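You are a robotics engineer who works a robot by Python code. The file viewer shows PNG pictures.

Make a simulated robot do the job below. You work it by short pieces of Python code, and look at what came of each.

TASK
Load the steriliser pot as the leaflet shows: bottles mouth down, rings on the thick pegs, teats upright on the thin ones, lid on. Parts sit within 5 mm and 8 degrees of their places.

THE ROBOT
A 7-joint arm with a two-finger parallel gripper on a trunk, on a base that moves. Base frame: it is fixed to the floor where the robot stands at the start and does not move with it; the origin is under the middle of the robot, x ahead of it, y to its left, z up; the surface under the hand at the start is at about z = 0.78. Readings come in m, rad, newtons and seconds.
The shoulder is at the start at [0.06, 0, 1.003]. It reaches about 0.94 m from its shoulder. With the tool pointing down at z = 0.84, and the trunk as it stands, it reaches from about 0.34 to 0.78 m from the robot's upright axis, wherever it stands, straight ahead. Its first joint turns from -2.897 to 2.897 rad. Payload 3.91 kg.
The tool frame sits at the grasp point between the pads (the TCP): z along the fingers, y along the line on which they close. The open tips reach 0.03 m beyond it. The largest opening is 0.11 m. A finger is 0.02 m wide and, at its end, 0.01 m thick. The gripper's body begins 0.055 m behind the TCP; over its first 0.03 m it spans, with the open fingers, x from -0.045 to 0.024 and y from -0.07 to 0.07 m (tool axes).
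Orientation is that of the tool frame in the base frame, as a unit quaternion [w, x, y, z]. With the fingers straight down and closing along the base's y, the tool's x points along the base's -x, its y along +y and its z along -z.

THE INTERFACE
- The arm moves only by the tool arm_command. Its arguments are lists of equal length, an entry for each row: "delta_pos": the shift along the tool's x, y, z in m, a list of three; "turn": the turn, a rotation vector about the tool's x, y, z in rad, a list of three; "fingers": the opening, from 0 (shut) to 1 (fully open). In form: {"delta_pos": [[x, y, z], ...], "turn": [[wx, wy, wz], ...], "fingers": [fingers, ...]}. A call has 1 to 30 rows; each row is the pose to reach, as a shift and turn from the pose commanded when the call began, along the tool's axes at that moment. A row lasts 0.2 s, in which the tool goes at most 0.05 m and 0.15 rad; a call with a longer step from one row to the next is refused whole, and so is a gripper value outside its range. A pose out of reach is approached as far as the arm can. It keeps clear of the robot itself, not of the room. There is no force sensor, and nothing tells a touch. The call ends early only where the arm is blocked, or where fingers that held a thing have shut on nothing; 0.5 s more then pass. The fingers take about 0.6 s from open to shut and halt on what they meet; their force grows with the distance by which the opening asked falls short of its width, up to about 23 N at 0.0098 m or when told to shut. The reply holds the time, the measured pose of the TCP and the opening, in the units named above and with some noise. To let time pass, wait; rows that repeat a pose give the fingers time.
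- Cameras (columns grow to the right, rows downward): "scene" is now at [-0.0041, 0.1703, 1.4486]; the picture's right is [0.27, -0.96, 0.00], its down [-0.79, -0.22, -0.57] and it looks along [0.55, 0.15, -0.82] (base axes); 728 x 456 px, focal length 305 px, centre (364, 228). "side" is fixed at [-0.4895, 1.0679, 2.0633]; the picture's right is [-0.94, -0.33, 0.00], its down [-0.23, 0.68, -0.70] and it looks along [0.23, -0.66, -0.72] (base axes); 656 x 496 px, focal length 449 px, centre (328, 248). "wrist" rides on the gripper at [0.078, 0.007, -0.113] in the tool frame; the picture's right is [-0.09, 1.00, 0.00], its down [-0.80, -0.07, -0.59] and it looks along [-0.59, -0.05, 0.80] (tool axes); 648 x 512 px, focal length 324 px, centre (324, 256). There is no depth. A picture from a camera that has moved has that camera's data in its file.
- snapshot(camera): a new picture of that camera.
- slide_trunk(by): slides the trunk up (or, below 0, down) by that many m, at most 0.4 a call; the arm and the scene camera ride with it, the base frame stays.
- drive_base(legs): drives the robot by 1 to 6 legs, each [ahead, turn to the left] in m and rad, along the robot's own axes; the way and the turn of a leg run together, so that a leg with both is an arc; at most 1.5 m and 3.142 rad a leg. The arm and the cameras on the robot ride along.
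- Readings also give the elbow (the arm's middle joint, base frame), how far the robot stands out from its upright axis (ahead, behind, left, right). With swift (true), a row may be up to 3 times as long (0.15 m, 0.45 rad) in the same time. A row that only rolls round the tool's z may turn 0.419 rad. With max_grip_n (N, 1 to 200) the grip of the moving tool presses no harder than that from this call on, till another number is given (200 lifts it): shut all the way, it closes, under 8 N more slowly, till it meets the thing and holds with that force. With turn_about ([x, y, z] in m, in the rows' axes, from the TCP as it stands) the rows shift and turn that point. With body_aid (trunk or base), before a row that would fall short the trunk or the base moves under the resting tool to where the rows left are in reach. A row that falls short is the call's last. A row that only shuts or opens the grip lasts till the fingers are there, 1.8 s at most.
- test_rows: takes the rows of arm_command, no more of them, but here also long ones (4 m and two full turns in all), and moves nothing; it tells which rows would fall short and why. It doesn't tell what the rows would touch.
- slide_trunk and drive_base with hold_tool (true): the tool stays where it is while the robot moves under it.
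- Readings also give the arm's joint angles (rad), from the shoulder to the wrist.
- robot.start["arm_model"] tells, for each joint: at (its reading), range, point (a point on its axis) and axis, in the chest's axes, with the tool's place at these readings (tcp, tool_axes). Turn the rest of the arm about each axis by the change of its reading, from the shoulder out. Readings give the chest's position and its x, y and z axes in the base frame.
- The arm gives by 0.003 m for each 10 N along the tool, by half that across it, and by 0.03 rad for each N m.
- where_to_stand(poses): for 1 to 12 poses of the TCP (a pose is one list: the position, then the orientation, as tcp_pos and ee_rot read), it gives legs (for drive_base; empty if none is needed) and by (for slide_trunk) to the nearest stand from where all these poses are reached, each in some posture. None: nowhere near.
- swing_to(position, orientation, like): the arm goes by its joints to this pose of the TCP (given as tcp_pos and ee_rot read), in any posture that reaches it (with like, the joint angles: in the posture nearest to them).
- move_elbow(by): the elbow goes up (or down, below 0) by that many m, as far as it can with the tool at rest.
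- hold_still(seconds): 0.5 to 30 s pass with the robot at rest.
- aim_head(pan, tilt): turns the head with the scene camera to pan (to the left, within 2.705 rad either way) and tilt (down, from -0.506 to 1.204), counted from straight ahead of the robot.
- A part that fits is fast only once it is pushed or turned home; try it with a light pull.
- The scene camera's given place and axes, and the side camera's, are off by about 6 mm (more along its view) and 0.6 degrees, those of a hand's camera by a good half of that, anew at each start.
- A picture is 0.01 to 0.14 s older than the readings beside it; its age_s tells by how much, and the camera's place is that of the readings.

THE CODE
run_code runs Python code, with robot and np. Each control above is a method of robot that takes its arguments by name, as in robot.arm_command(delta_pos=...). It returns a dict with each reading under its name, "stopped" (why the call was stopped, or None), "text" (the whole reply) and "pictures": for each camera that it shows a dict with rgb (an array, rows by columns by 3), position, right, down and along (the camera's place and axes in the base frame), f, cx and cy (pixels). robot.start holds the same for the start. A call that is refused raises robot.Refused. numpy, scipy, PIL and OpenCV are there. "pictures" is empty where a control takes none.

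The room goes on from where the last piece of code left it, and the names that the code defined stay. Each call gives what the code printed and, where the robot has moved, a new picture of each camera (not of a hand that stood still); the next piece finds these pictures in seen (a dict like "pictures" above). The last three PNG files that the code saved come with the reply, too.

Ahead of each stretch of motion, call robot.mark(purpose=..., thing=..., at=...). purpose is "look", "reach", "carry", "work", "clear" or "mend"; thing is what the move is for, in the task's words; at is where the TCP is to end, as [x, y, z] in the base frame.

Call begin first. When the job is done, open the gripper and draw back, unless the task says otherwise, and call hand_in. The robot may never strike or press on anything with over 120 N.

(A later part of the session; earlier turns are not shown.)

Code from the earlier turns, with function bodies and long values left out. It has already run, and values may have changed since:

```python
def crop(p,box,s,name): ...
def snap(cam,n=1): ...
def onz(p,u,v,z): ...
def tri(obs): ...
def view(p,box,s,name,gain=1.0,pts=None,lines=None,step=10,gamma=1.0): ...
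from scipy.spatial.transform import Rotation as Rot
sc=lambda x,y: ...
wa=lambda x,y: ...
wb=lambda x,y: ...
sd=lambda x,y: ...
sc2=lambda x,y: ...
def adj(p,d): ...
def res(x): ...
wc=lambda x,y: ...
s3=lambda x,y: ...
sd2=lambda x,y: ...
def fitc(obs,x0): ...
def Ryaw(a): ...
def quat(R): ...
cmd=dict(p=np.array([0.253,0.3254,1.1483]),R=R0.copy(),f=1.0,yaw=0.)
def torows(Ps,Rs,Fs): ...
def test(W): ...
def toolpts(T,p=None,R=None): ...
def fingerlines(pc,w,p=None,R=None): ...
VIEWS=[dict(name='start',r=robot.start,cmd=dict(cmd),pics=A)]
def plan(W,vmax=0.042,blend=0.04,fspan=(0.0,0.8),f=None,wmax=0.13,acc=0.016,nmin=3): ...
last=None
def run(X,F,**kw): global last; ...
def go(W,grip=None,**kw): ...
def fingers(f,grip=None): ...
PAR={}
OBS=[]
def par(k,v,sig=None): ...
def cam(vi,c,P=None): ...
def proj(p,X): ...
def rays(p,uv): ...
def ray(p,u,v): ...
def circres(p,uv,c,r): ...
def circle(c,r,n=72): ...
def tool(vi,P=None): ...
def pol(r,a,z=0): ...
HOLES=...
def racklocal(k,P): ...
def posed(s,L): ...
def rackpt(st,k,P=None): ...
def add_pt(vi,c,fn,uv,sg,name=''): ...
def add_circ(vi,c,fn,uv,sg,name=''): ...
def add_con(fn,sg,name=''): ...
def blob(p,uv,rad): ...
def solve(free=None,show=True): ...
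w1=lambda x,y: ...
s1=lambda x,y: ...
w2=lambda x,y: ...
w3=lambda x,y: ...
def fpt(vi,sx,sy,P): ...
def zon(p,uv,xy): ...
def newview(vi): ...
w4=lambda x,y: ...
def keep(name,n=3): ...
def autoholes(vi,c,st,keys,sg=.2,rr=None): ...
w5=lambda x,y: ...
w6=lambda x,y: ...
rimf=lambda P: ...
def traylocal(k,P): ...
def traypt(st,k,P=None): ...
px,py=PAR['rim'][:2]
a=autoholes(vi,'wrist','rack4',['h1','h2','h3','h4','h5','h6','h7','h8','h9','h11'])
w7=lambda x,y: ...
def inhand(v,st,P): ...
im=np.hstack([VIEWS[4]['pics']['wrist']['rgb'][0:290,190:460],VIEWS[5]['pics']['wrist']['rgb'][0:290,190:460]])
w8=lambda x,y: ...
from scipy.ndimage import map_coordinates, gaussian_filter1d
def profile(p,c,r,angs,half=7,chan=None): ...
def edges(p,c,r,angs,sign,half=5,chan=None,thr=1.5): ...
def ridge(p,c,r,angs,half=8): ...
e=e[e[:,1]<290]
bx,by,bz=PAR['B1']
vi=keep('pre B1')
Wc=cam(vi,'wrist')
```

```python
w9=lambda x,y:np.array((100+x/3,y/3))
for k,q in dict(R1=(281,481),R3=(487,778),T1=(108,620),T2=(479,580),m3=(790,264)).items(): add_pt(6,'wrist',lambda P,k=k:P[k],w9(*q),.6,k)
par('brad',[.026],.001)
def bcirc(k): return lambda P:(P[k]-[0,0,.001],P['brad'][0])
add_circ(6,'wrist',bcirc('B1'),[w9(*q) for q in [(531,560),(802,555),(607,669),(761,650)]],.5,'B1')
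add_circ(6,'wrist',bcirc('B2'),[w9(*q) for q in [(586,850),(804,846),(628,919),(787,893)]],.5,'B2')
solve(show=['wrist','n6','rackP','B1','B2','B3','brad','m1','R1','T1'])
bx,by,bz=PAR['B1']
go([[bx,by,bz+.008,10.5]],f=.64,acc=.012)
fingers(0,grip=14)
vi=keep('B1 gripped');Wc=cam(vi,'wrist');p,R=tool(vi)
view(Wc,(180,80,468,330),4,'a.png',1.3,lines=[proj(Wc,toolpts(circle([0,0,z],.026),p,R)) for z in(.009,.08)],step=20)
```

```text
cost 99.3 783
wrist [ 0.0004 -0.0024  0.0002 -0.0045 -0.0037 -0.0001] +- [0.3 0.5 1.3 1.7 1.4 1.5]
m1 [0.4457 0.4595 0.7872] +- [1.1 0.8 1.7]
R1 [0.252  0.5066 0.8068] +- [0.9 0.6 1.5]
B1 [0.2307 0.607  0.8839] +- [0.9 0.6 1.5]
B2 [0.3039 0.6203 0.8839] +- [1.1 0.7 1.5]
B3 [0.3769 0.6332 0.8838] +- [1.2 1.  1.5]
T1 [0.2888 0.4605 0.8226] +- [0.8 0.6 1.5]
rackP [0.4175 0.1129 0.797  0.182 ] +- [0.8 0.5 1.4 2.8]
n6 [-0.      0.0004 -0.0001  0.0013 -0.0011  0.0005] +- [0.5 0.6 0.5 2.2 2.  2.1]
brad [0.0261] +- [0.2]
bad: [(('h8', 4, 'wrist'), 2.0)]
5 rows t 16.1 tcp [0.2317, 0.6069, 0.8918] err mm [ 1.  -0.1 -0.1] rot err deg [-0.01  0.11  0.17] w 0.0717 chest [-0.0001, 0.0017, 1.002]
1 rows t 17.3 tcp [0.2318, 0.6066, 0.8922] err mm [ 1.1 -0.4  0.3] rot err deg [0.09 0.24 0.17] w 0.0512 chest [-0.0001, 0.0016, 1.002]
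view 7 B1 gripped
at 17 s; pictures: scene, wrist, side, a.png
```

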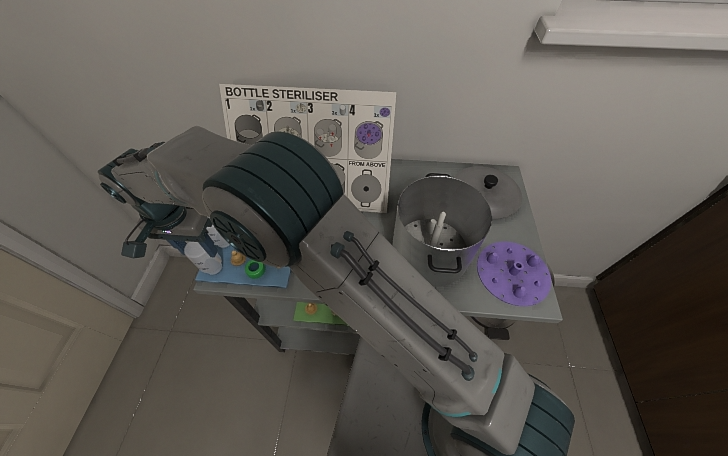

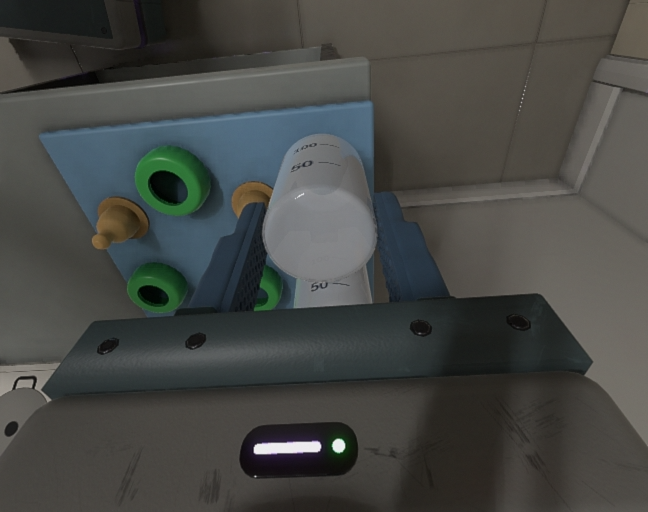

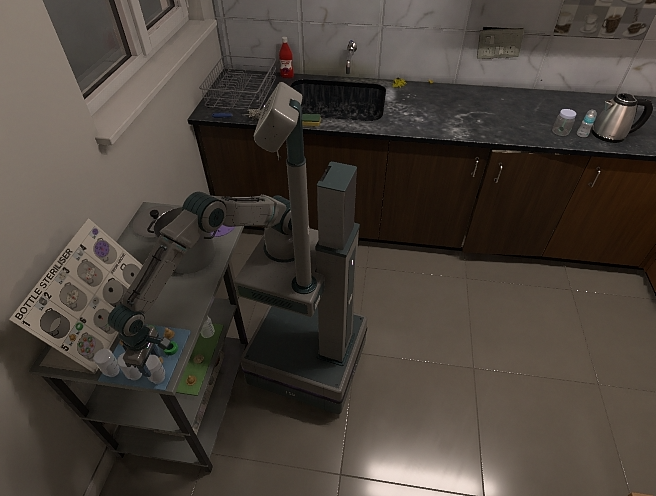

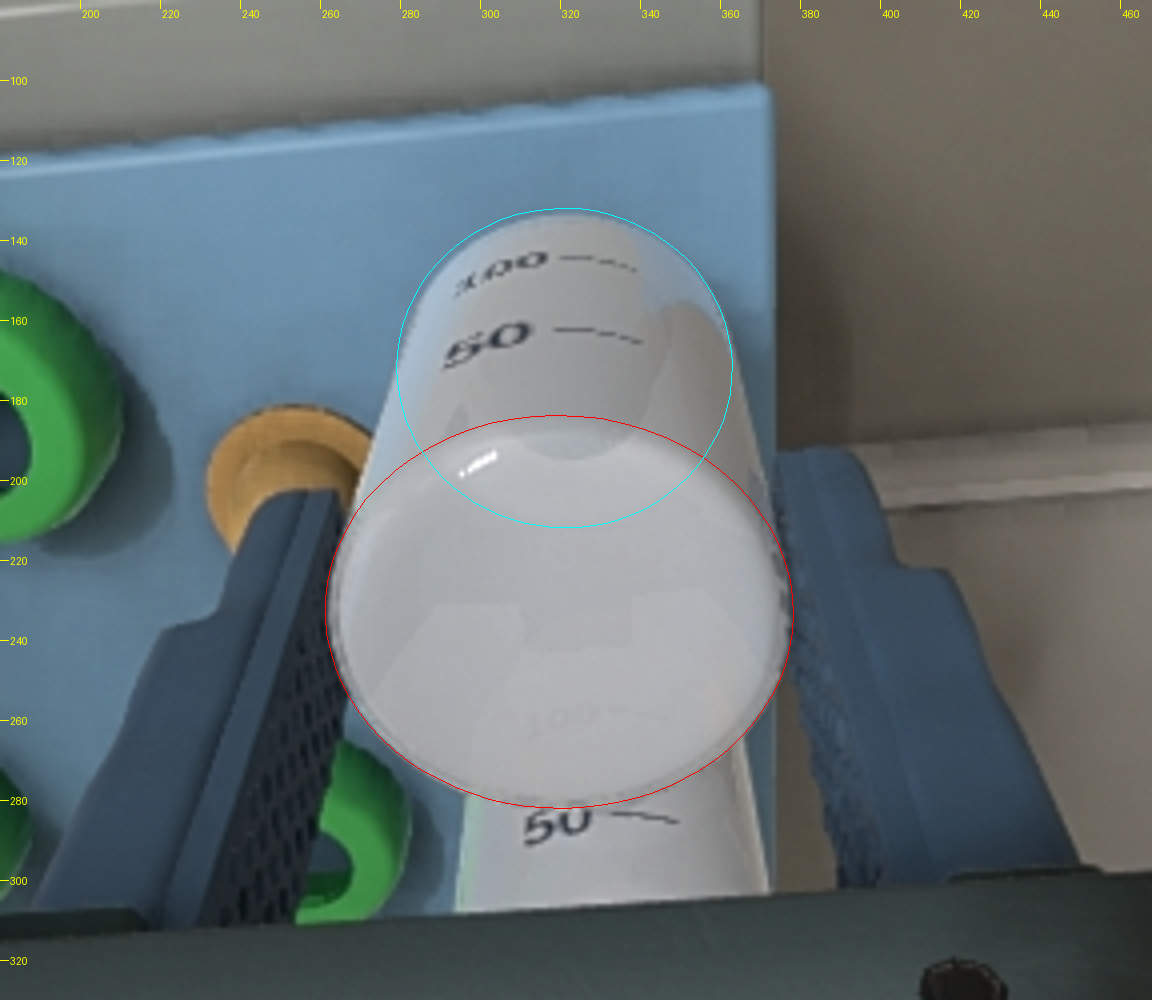

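```python
def carry_bottle(peg,yaw,thing,zl=1.0):
    g=rackpt('rackP',peg);b=cmd['p'].copy();y0=cmd['yaw']
    robot.mark(purpose='carry',thing=thing,at=[g[0],g[1],.903])
    m=b[:2]+(g[:2]-b[:2])*.45
    go([[b[0],b[1],zl,y0],[m[0],m[1],1.10,y0+(yaw-y0)*.5],[g[0],g[1],1.10,yaw],[g[0],g[1],1.07,yaw]],blend=[.05,.1,.03])
    vi=keep('over '+peg);Wc=cam(vi,'wrist');p,R=tool(vi)
    view(Wc,(130,0,518,300),3.6,'a.png',1.6,pts=[proj(Wc,rackpt('rackP',k)) for k in list(HOLES)+['peg1','peg2','peg3','tip']],lines=[proj(Wc,toolpts(circle([0,0,z],.026),p,R)) for z in(.009,.08)]+[proj(Wc,circle(PAR['rim'][:3],PAR['rim'][3]))],step=20)
    return vi
vi=carry_bottle('peg3',10.5,'first bottle')
```

```text
19 rows t 21.5 tcp [0.4716, 0.1208, 1.0692] err mm [ 0.2 -2.  -0.8] rot err deg [-0.01  0.11  0.17] w 0.051 chest [0.0, 0.0015, 1.002]
view 8 over peg3
at 21 s; pictures: scene, wrist, side, a.png
```

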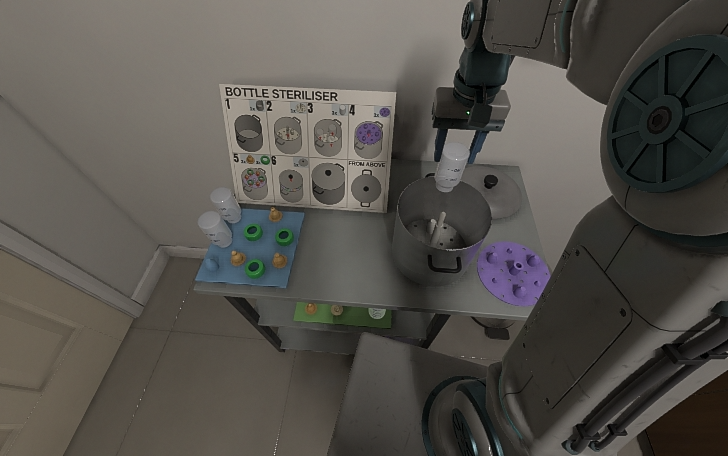

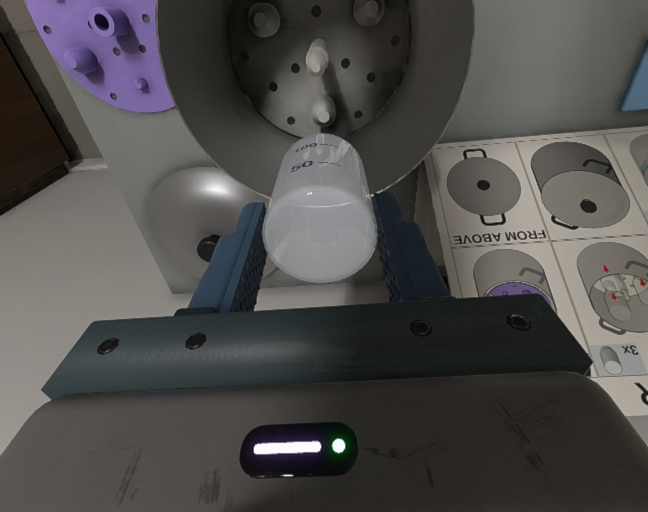

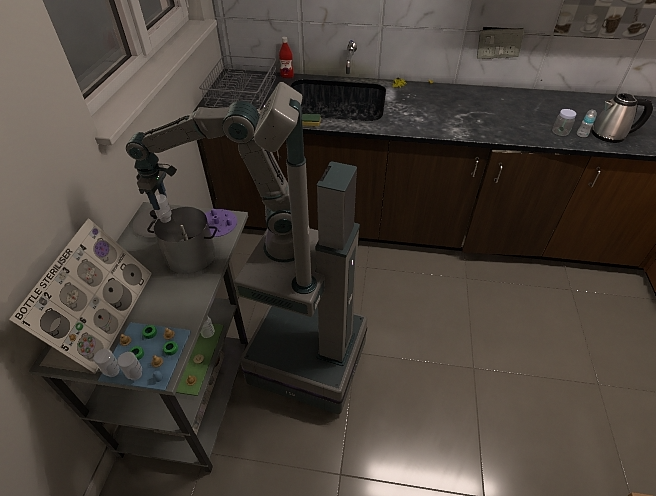

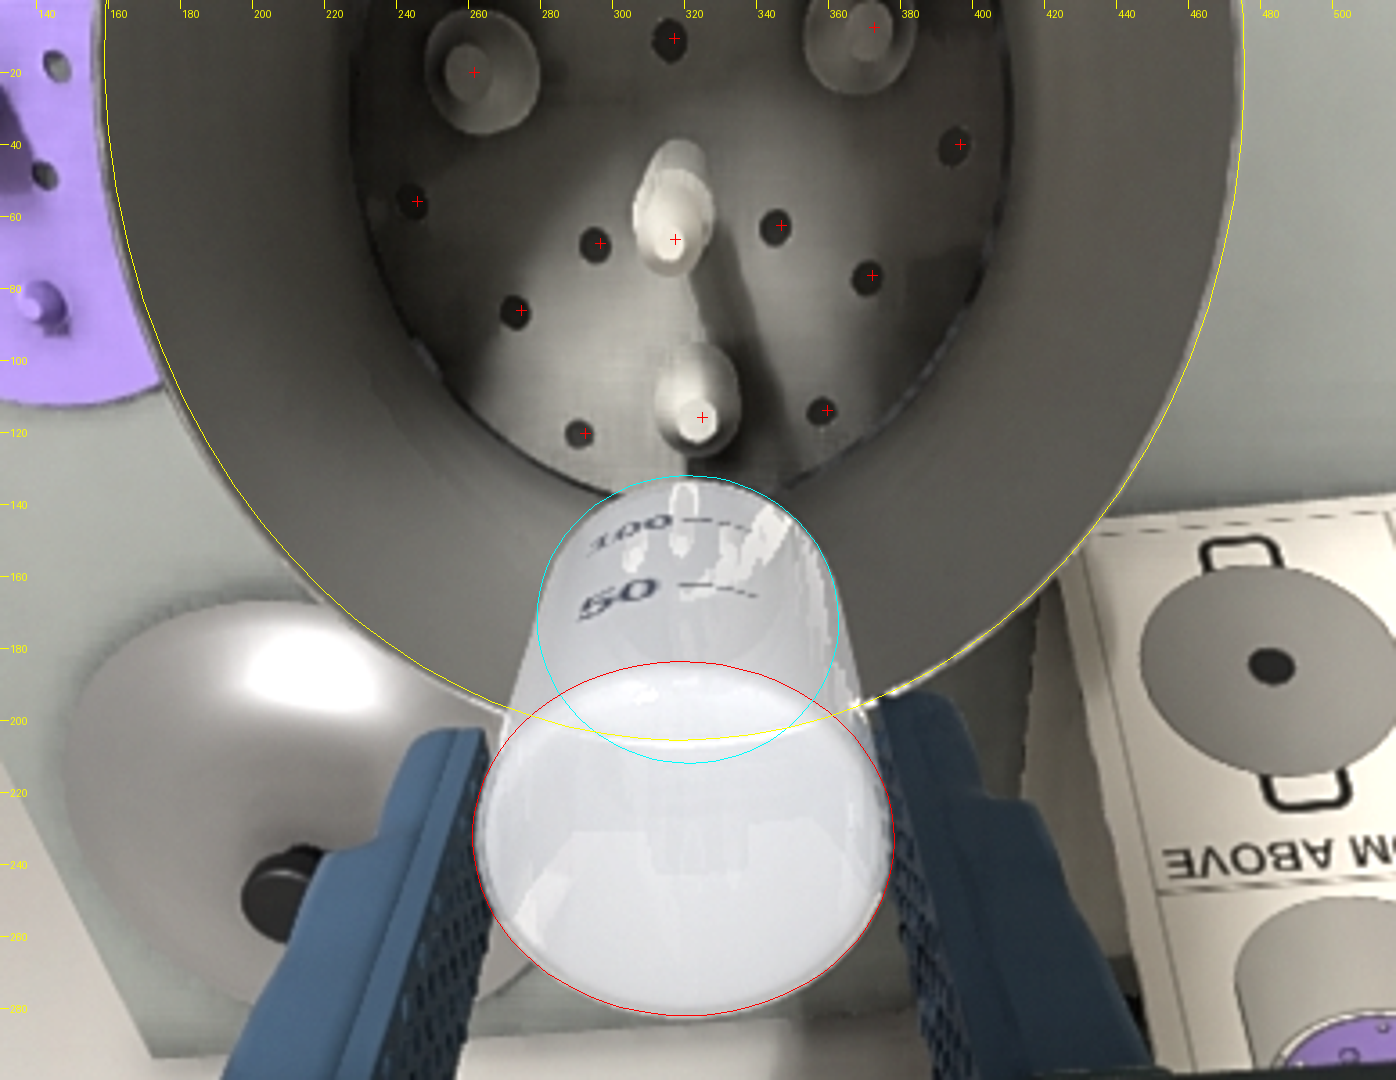

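```python
autoholes(8,'wrist','rackP',['h4','h6','h7','h8','h10','h11','h12'],sg=.3,rr=8)
add_pt(8,'wrist',lambda P:P['dot'],blob(cam(8,'wrist'),(483.3,185),10),.25,'dot')
solve(show=['wrist','n8','rackP','rim'])
print((tool(8)[0]-cmd['p'])*1e3)
def lower_bottle(peg,z):
    g=rackpt('rackP',peg)
    go([[g[0],g[1],z,cmd['yaw']]],vmax=.03,acc=.007)
    vi=keep('down '+peg);Wc=cam(vi,'wrist');p,R=tool(vi)
    view(Wc,(130,0,518,300),3.6,'a.png',1.6,pts=[proj(Wc,rackpt('rackP',k)) for k in list(HOLES)+['peg1','peg2','peg3','tip']],lines=[proj(Wc,toolpts(circle([0,0,z],.026),p,R)) for z in(.009,.08)]+[proj(Wc,circle(PAR['rim'][:3],PAR['rim'][3]))],step=20)
    return vi
lower_bottle('peg3',.9028)
```

```text
cost 126.4 823
wrist [ 0.0004 -0.0024  0.0002 -0.0044 -0.0035 -0.0004] +- [0.3 0.5 1.3 1.6 1.4 1.4]
rim [0.4183 0.113  0.9502 0.095 ] +- [0.7 0.4 1.3 0.2]
rackP [0.4176 0.1129 0.7971 0.1798] +- [0.8 0.4 1.4 2.5]
n8 [ 0.0002  0.0008 -0.0004  0.0014  0.0014  0.002 ] +- [0.6 0.7 0.5 1.8 1.7 1.8]
bad: [(('h8', 4, 'wrist'), 2.0), (('h6', 8, 'wrist'), 4.0), (('h10', 8, 'wrist'), 6.2)]
[-0.98552041 -1.29124805 -0.41821593]
10 rows t 23.9 tcp [0.4728, 0.1229, 0.9036] err mm [1.2 0.2 0.8] rot err deg [-0.01  0.11  0.17] w 0.051 chest [-0.0001, 0.0014, 1.0027]
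view 9 down peg3
at 24 s; pictures: scene, wrist, side, a.png
```

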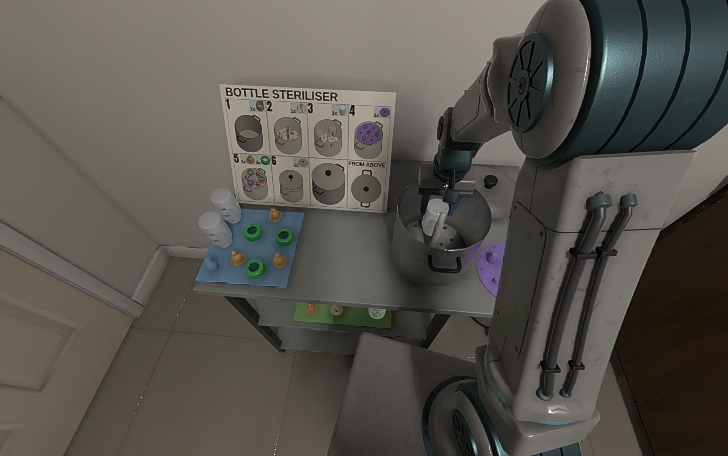

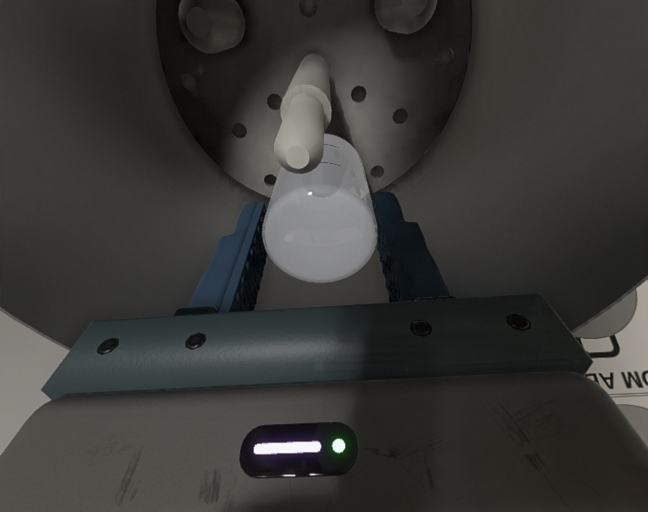

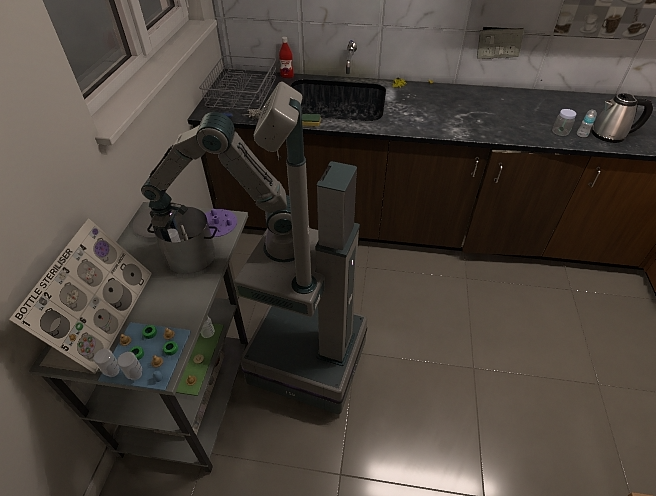

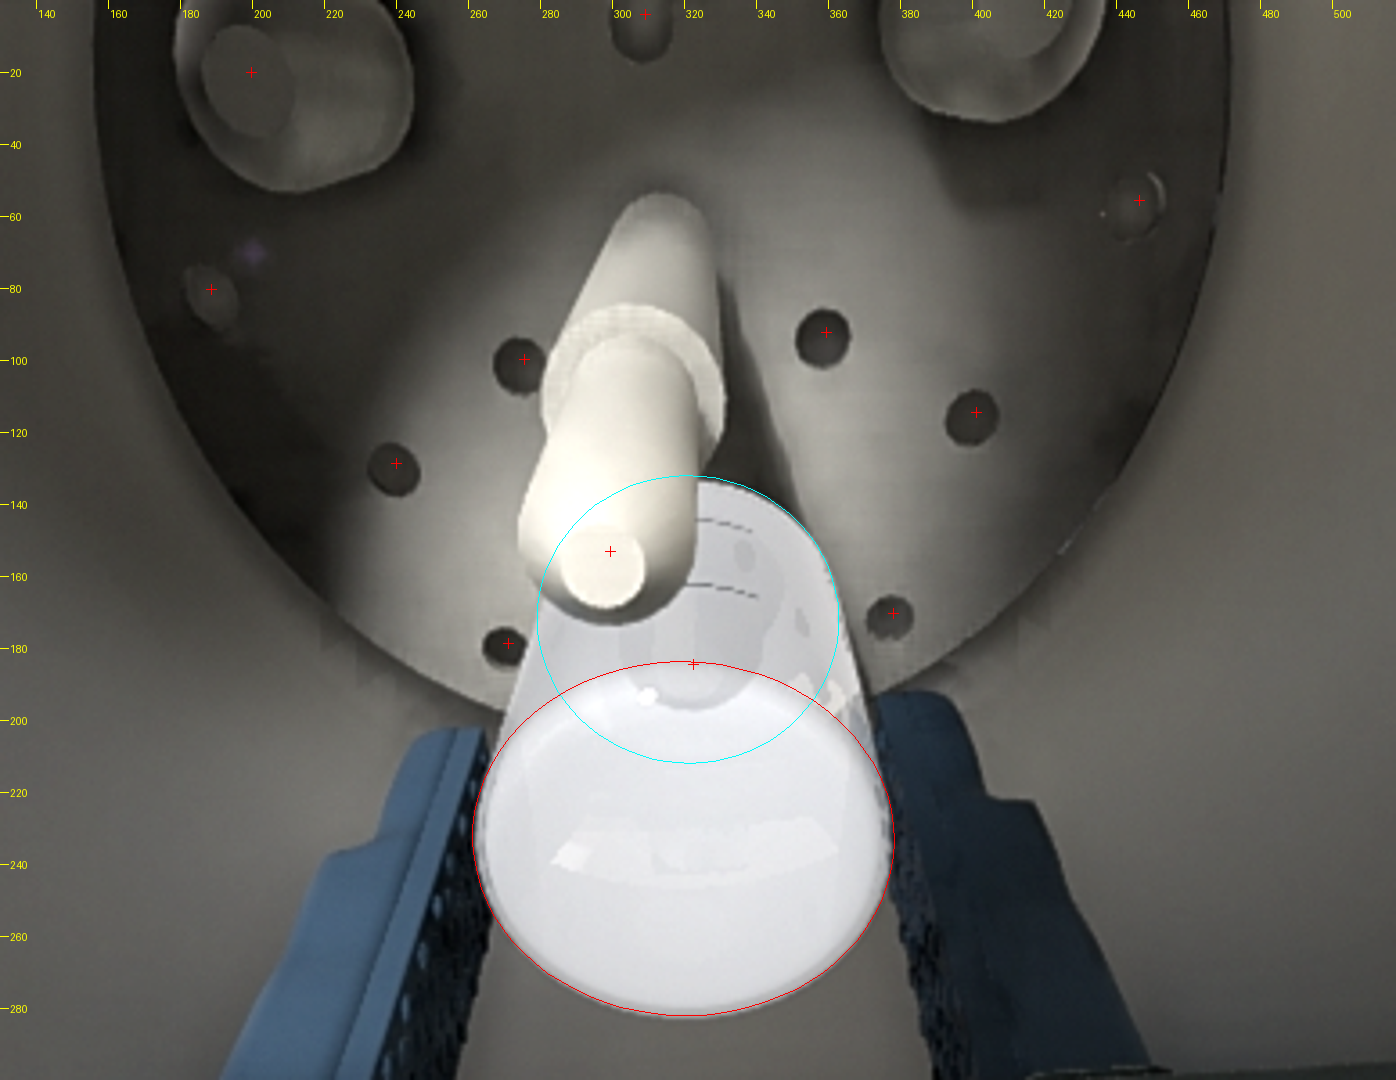

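```python
OBS[:]=[o for o in OBS if not(o[1]==8 and o[0] in('h6','h10'))]
wA=lambda x,y:np.array((130+x/3.6,y/3.6))
for k,q in dict(h7=(823,338),h6=(971,417),h10=(393,469),h8=(890,618),tip=(603,567),peg2=(248,82)).items(): add_pt(9,'wrist',lambda P,k=k:rackpt('rackP',k,P),wA(*q),.4,k)
robot.mark(purpose='clear',thing='first bottle',at=[cmd['p'][0],cmd['p'][1],1.02])
fingers(.57)
vi=keep('B1 released')
def pair(v1,v2,box=(220,100,420,300),s=3.6,g=1.4):
    im=np.hstack([VIEWS[v]['pics']['wrist']['rgb'][box[1]:box[3],box[0]:box[2]] for v in(v1,v2)])
    view(dict(rgb=im),(0,0,im.shape[1],im.shape[0]),s,'a.png',g,step=20)
pair(9,10)
```

```text
1 rows t 24.4 tcp [0.4729, 0.123, 0.9036] err mm [1.3 0.3 0.8] rot err deg [-0.01  0.11  0.17] w 0.063 chest [0.0, 0.0015, 1.0027]
view 10 B1 released
at 24 s; pictures: scene, wrist, side, a.png
```

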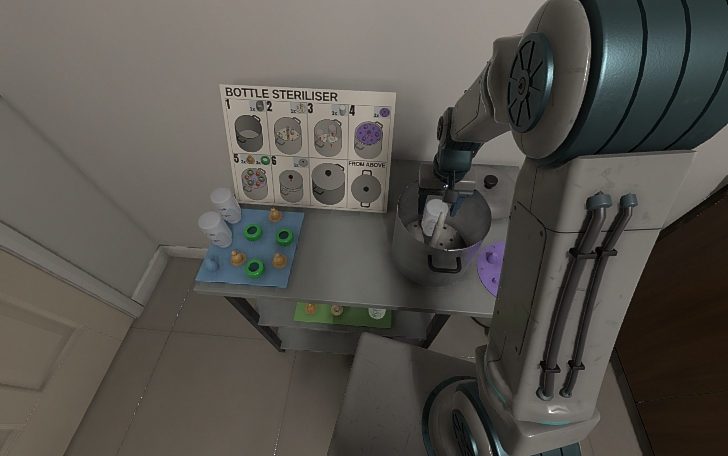

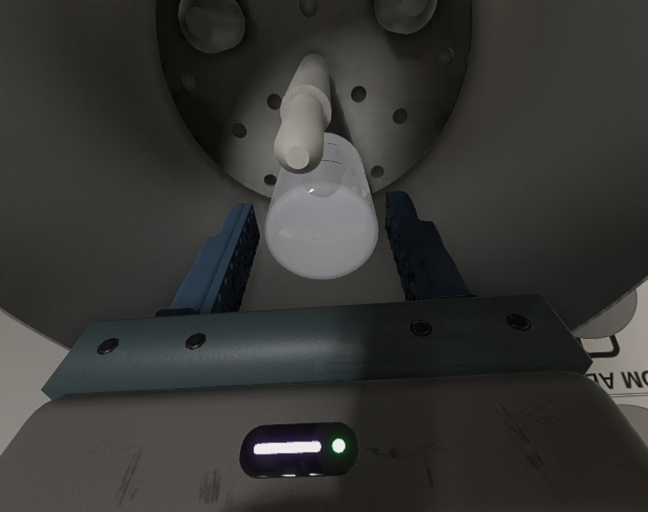

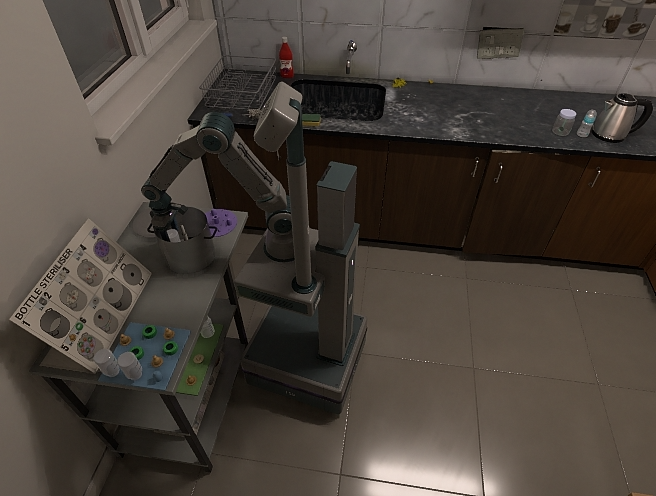

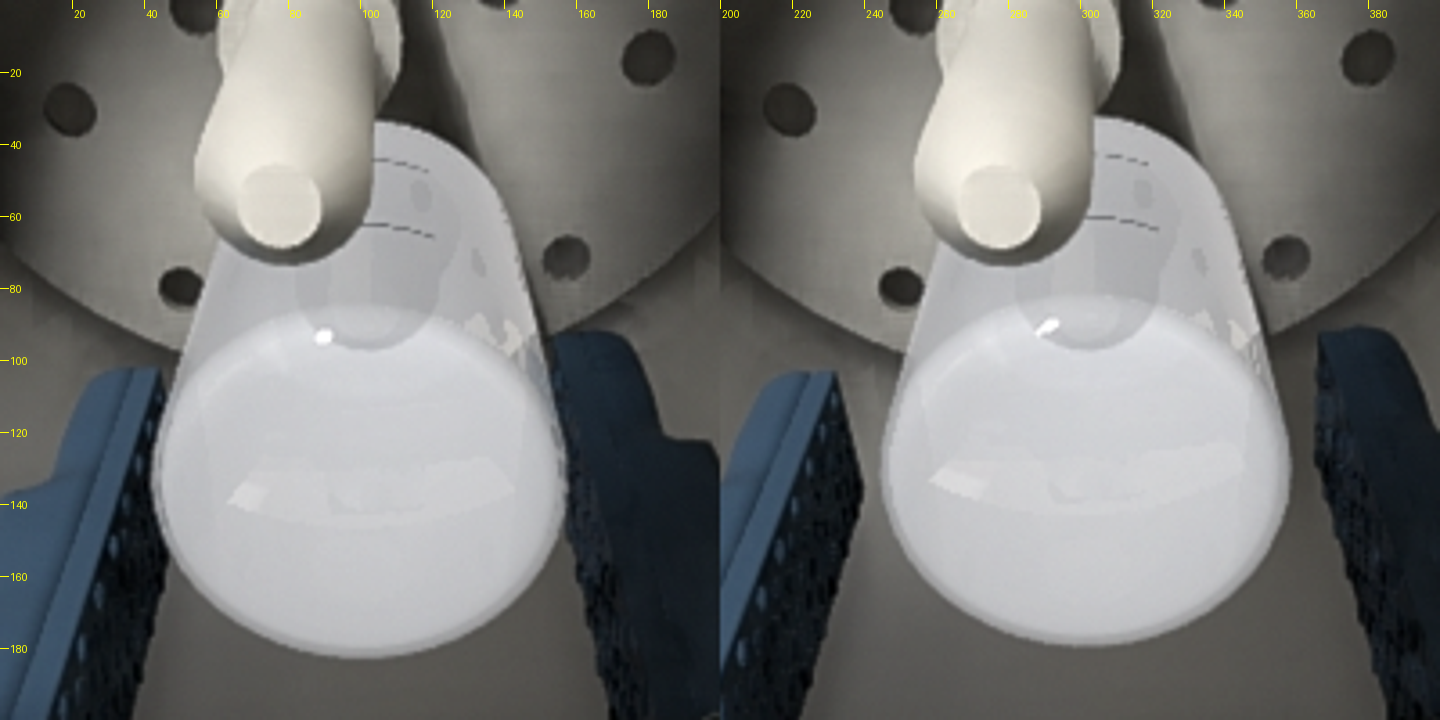

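```python
def to_bottle(k,thing,zh=1.0):
    bx,by,bz=PAR[k];c=cmd['p'].copy()
    robot.mark(purpose='reach',thing=thing,at=[bx,by,bz+.008])
    go([[c[0],c[1],1.04,cmd['yaw']],[bx,by,zh,10.5],[bx,by,.94,10.5]],f=.68,fspan=(.22,.8),blend=[.04,.04])
    vi=keep('pre '+k);Wc=cam(vi,'wrist')
    view(Wc,(100,0,548,330),3,'a.png',1.3,lines=[proj(Wc,circle(PAR[k]-[0,0,.001],.026)) for k in('B2','B3')],pts=[proj(Wc,PAR[k]) for k in('R1','R2','R3','T1','T2','T3')],step=20)
    return vi
vi=to_bottle('B2','second bottle')
```

```text
20 rows t 28.9 tcp [0.3026, 0.6211, 0.9408] err mm [-1.3  0.7  0.8] rot err deg [-0.25  0.21 -0.06] w 0.0752 chest [-0.0001, 0.0015, 1.002]
view 11 pre B2
at 29 s; pictures: scene, wrist, side, a.png
```

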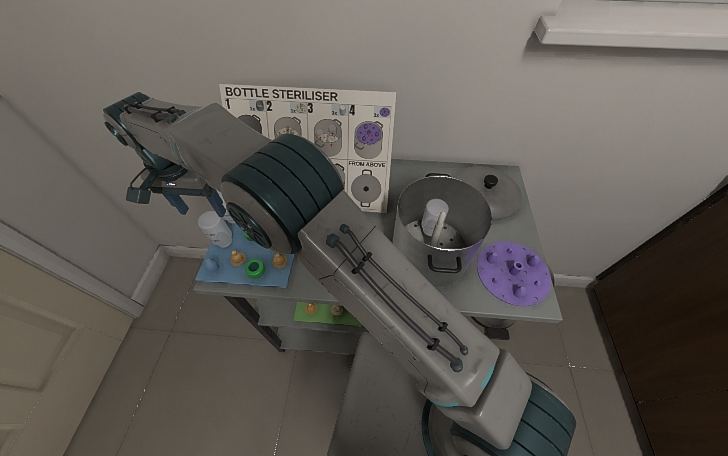

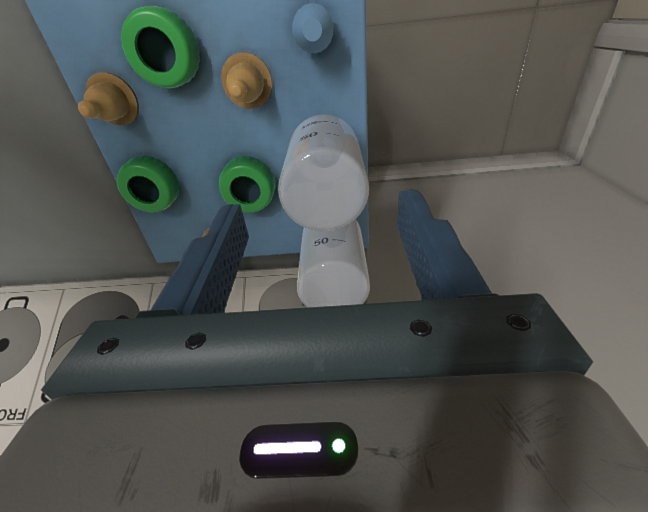

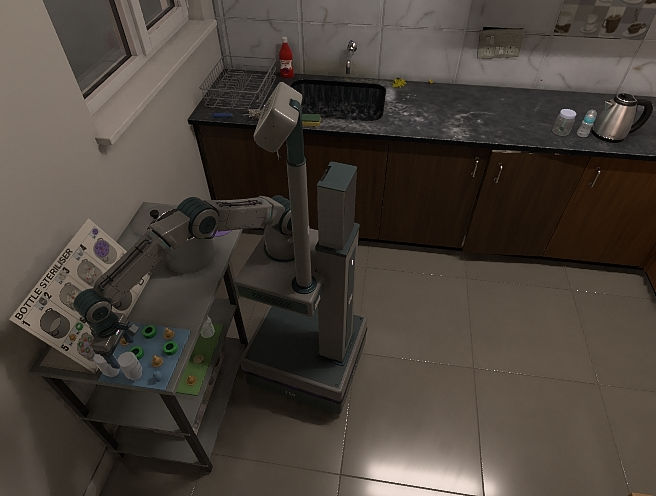

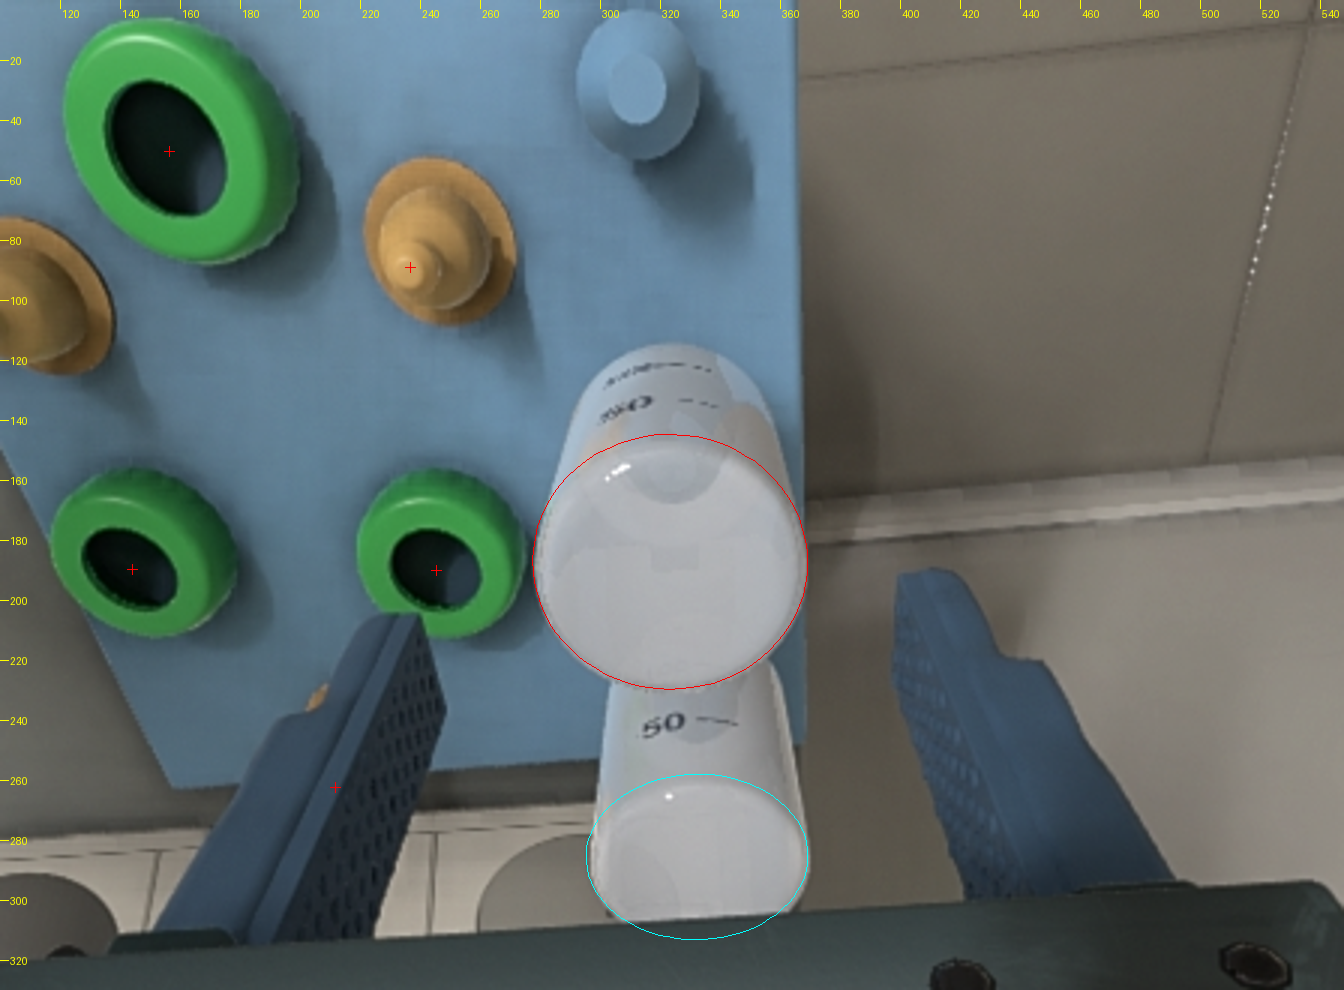

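```python
for k,q in dict(R1=(166,147),R2=(130,569),R3=(436,571),T2=(410,269),m1=(172,789)).items(): add_pt(11,'wrist',lambda P,k=k:P[k],w9(*q),.6,k)
add_circ(11,'wrist',bcirc('B2'),[w9(*q) for q in [(535,562),(809,562),(612,679),(768,656)]],.5,'B2')
add_circ(11,'wrist',bcirc('B3'),[w9(*q) for q in [(590,858),(811,855),(628,922),(790,908)]],.5,'B3')
solve(show=['wrist','rackP','B2','B3'])
def grab_bottle(k):
    bx,by,bz=PAR[k]
    go([[bx,by,.892,10.5]],f=.64,acc=.012)
    fingers(0,grip=14)
    assert .048<last['width']<.054
grab_bottle('B2')
vi=carry_bottle('peg2',70.3,'second bottle',zl=1.005)
```

```text
cost 115.2 885
wrist [ 0.0003 -0.0025  0.0002 -0.0051 -0.0031 -0.0006] +- [0.3 0.5 1.3 1.4 1.2 1.3]
B2 [0.3044 0.621  0.8836] +- [0.8 0.5 1.4]
B3 [0.3775 0.6346 0.8834] +- [1.  0.6 1.4]
rackP [0.418  0.1128 0.7967 0.1807] +- [0.7 0.4 1.3 2.1]
bad: [(('h8', 4, 'wrist'), 2.1)]
5 rows t 30.2 tcp [0.3043, 0.6217, 0.8919] err mm [-0.1  0.7 -0.1] rot err deg [-0.25  0.21 -0.06] w 0.072 chest [-0.0001, 0.0016, 1.002]
1 rows t 31.5 tcp [0.3039, 0.6217, 0.8922] err mm [-0.5  0.7  0.2] rot err deg [-0.25  0.21 -0.06] w 0.0513 chest [-0.0001, 0.0016, 1.002]
20 rows t 36.0 tcp [0.3995, 0.0618, 1.0693] err mm [-0.   0.7 -0.7] rot err deg [ 0.29 -0.22 -0.09] w 0.0513 chest [0.0001, 0.0015, 1.002]
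view 12 over peg2
at 36 s; pictures: scene, wrist, side, a.png
```

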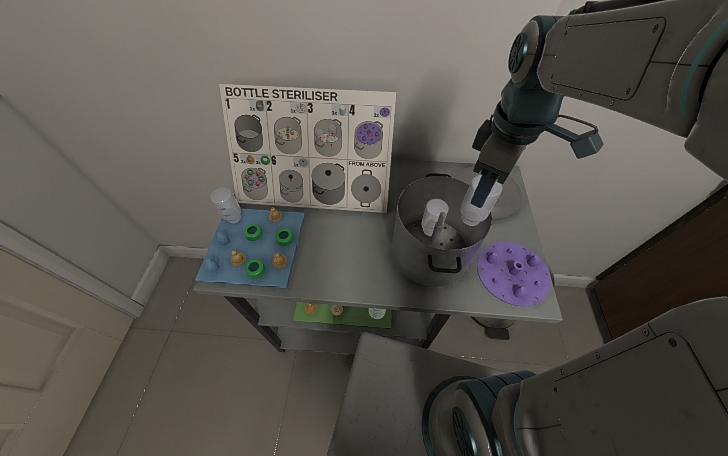

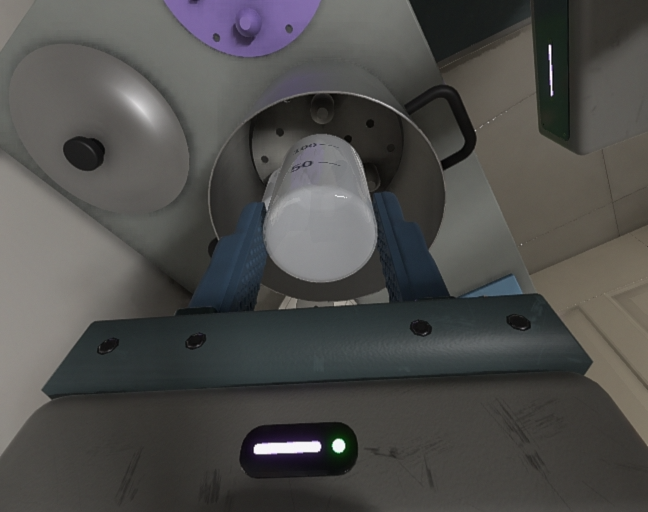

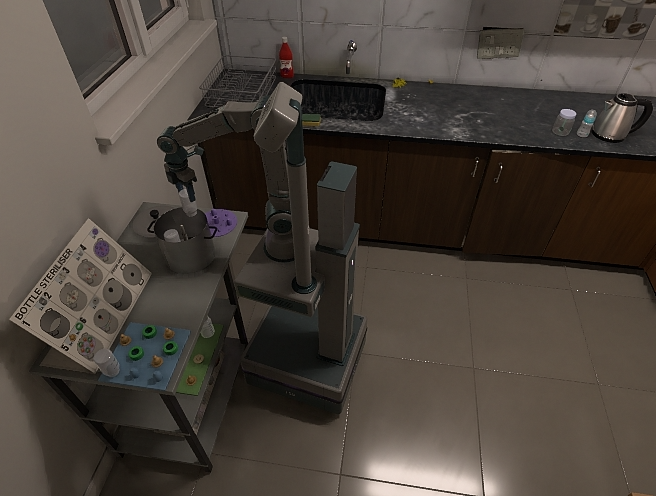

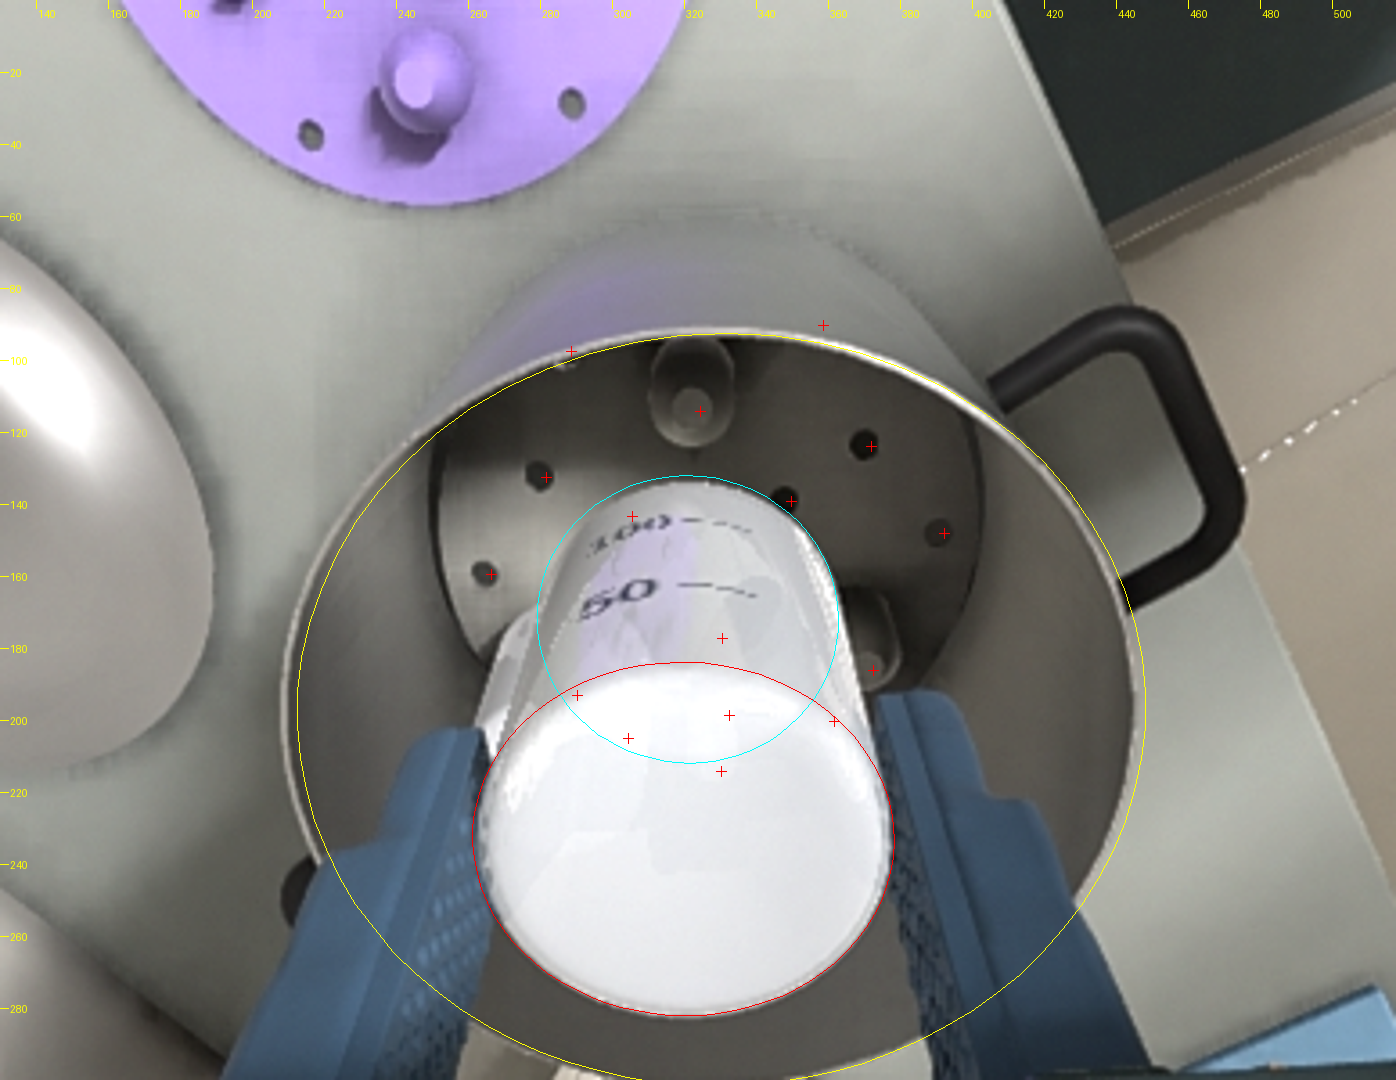

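```python
for k,q in dict(h10=(539,475),h12=(485,573),h2=(864,444),h1=(937,532),peg2=(692,408)).items(): add_pt(12,'wrist',lambda P,k=k:rackpt('rackP',k,P),wA(*q),.3,k)
for k,q in dict(o3=(311,135),o4=(572,102),K2=(415,84)).items(): add_pt(12,'wrist',lambda P,k=k:traypt('tray0',k,P),wA(*q),.4,k)
add_circ(12,'wrist',rimf,[wA(*q) for q in [(285,700),(340,525),(470,400),(600,344),(720,330),(850,344),(1000,420),(1110,565),(1139,700),(1110,840),(303,810)]],.5,'rim')
solve(show=['scene','wrist','n12','n9','n8','rackP','rim','tray0','fing'])
for v in range(len(VIEWS)):
    p,R=tool(v);c=VIEWS[v]['cmd'];print(v,VIEWS[v]['name'],((p-c['p'])*1e3).round(1),(Rot.from_matrix(R@c['R'].T).as_rotvec()*1e3).round(1))
p,R=tool(12);print(R.T@(rackpt('rackP','peg2')-p))
Sc=cam(12,'scene');Dc=cam(12,'side')
view(Sc,(440,140,540,240),8,'a.png',1.5,lines=[proj(Sc,toolpts(circle([0,0,z],r),p,R)) for z,r in((.009,.026),(.08,.026),(.105,.019))]+fingerlines(Sc,.052,p,R))
p,R=tool(8);Sc=cam(8,'scene')
view(Sc,(410,110,510,210),8,'b.png',1.5,lines=[proj(Sc,toolpts(circle([0,0,z],r),p,R)) for z,r in((.009,.026),(.08,.026),(.105,.019))]+fingerlines(Sc,.052,p,R))
view(cam(12,'wrist'),(0,30,210,230),6,'c.png',1.5)
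```

```text
cost 127.4 924
scene [ 0.0048 -0.0028  0.0038 -0.0015 -0.003   0.0024] +- [1.1 1.2 2.5 1.6 1.4 1.2]
wrist [ 0.0003 -0.0026  0.0004 -0.0056 -0.0029 -0.0003] +- [0.2 0.5 1.1 1.3 1.2 1.2]
rim [0.4188 0.1129 0.9497 0.0952] +- [0.5 0.3 1.1 0.2]
fing [0.0094 0.0299 0.0008] +- [0.2 0.7 0.3]
tray0 [ 0.415  -0.088   0.7838  3.3254] +- [0.7 0.6 1.5 2.6]
rackP [0.4183 0.1127 0.7963 0.18  ] +- [0.6 0.3 1.2 1.9]
n8 [ 0.0002  0.0007 -0.0002  0.001   0.0011  0.0012] +- [0.5 0.7 0.4 1.7 1.6 1.6]
n9 [-0.0005  0.0003 -0.0002  0.0007  0.0006 -0.0007] +- [0.4 0.4 0.4 1.2 1.3 1.8]
n12 [-0.0002  0.0012 -0.0002  0.0003  0.0039 -0.0004] +- [0.5 0.6 0.4 1.7 1.6 1.6]
bad: [(('mat', None, None), 2.1), (('h8', 4, 'wrist'), 2.2)]
0 start [ 0.  -0.2  0.2] [-1.4 -0.1  0.4]
1 prerack [-0.  -0.1 -0.5] [-4.2 -0.9  4.7]
2 atrack [ 0.2 -1.3  0.1] [1.8 4.1 4.8]
3 rack over pot [ 0.1 -1.1  0.6] [ 0.8 -3.7  2. ]
4 rack down [-0.3 -0.7  1.3] [ 1.3 -2.3 -2.9]
5 rack released [-0.2 -0.6 -0.4] [ 0.9 -1.1 -2.1]
6 pre B1 [-0.2 -0.4 -0.9] [-1.7  0.   4. ]
7 B1 gripped [ 0.2 -1.4  0.1] [0.1 0.4 3.3]
8 over peg3 [-0.9 -1.5 -0.2] [-1.4  1.1  3.5]
9 down peg3 [-0.2 -0.6  0.4] [0.  0.3 3.8]
10 B1 released [ 0.2 -0.5  0.3] [0.  0.1 3.4]
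11 pre B2 [ 0.  -1.   0.4] [-4.5  0.9  1.8]
12 over peg2 [ 0.6 -0.7  0.1] [ 4.5  0.4 -0.9]
[0.00057366 0.00008925 0.23316865]
at 36 s; pictures: a.png, b.png, c.png
```

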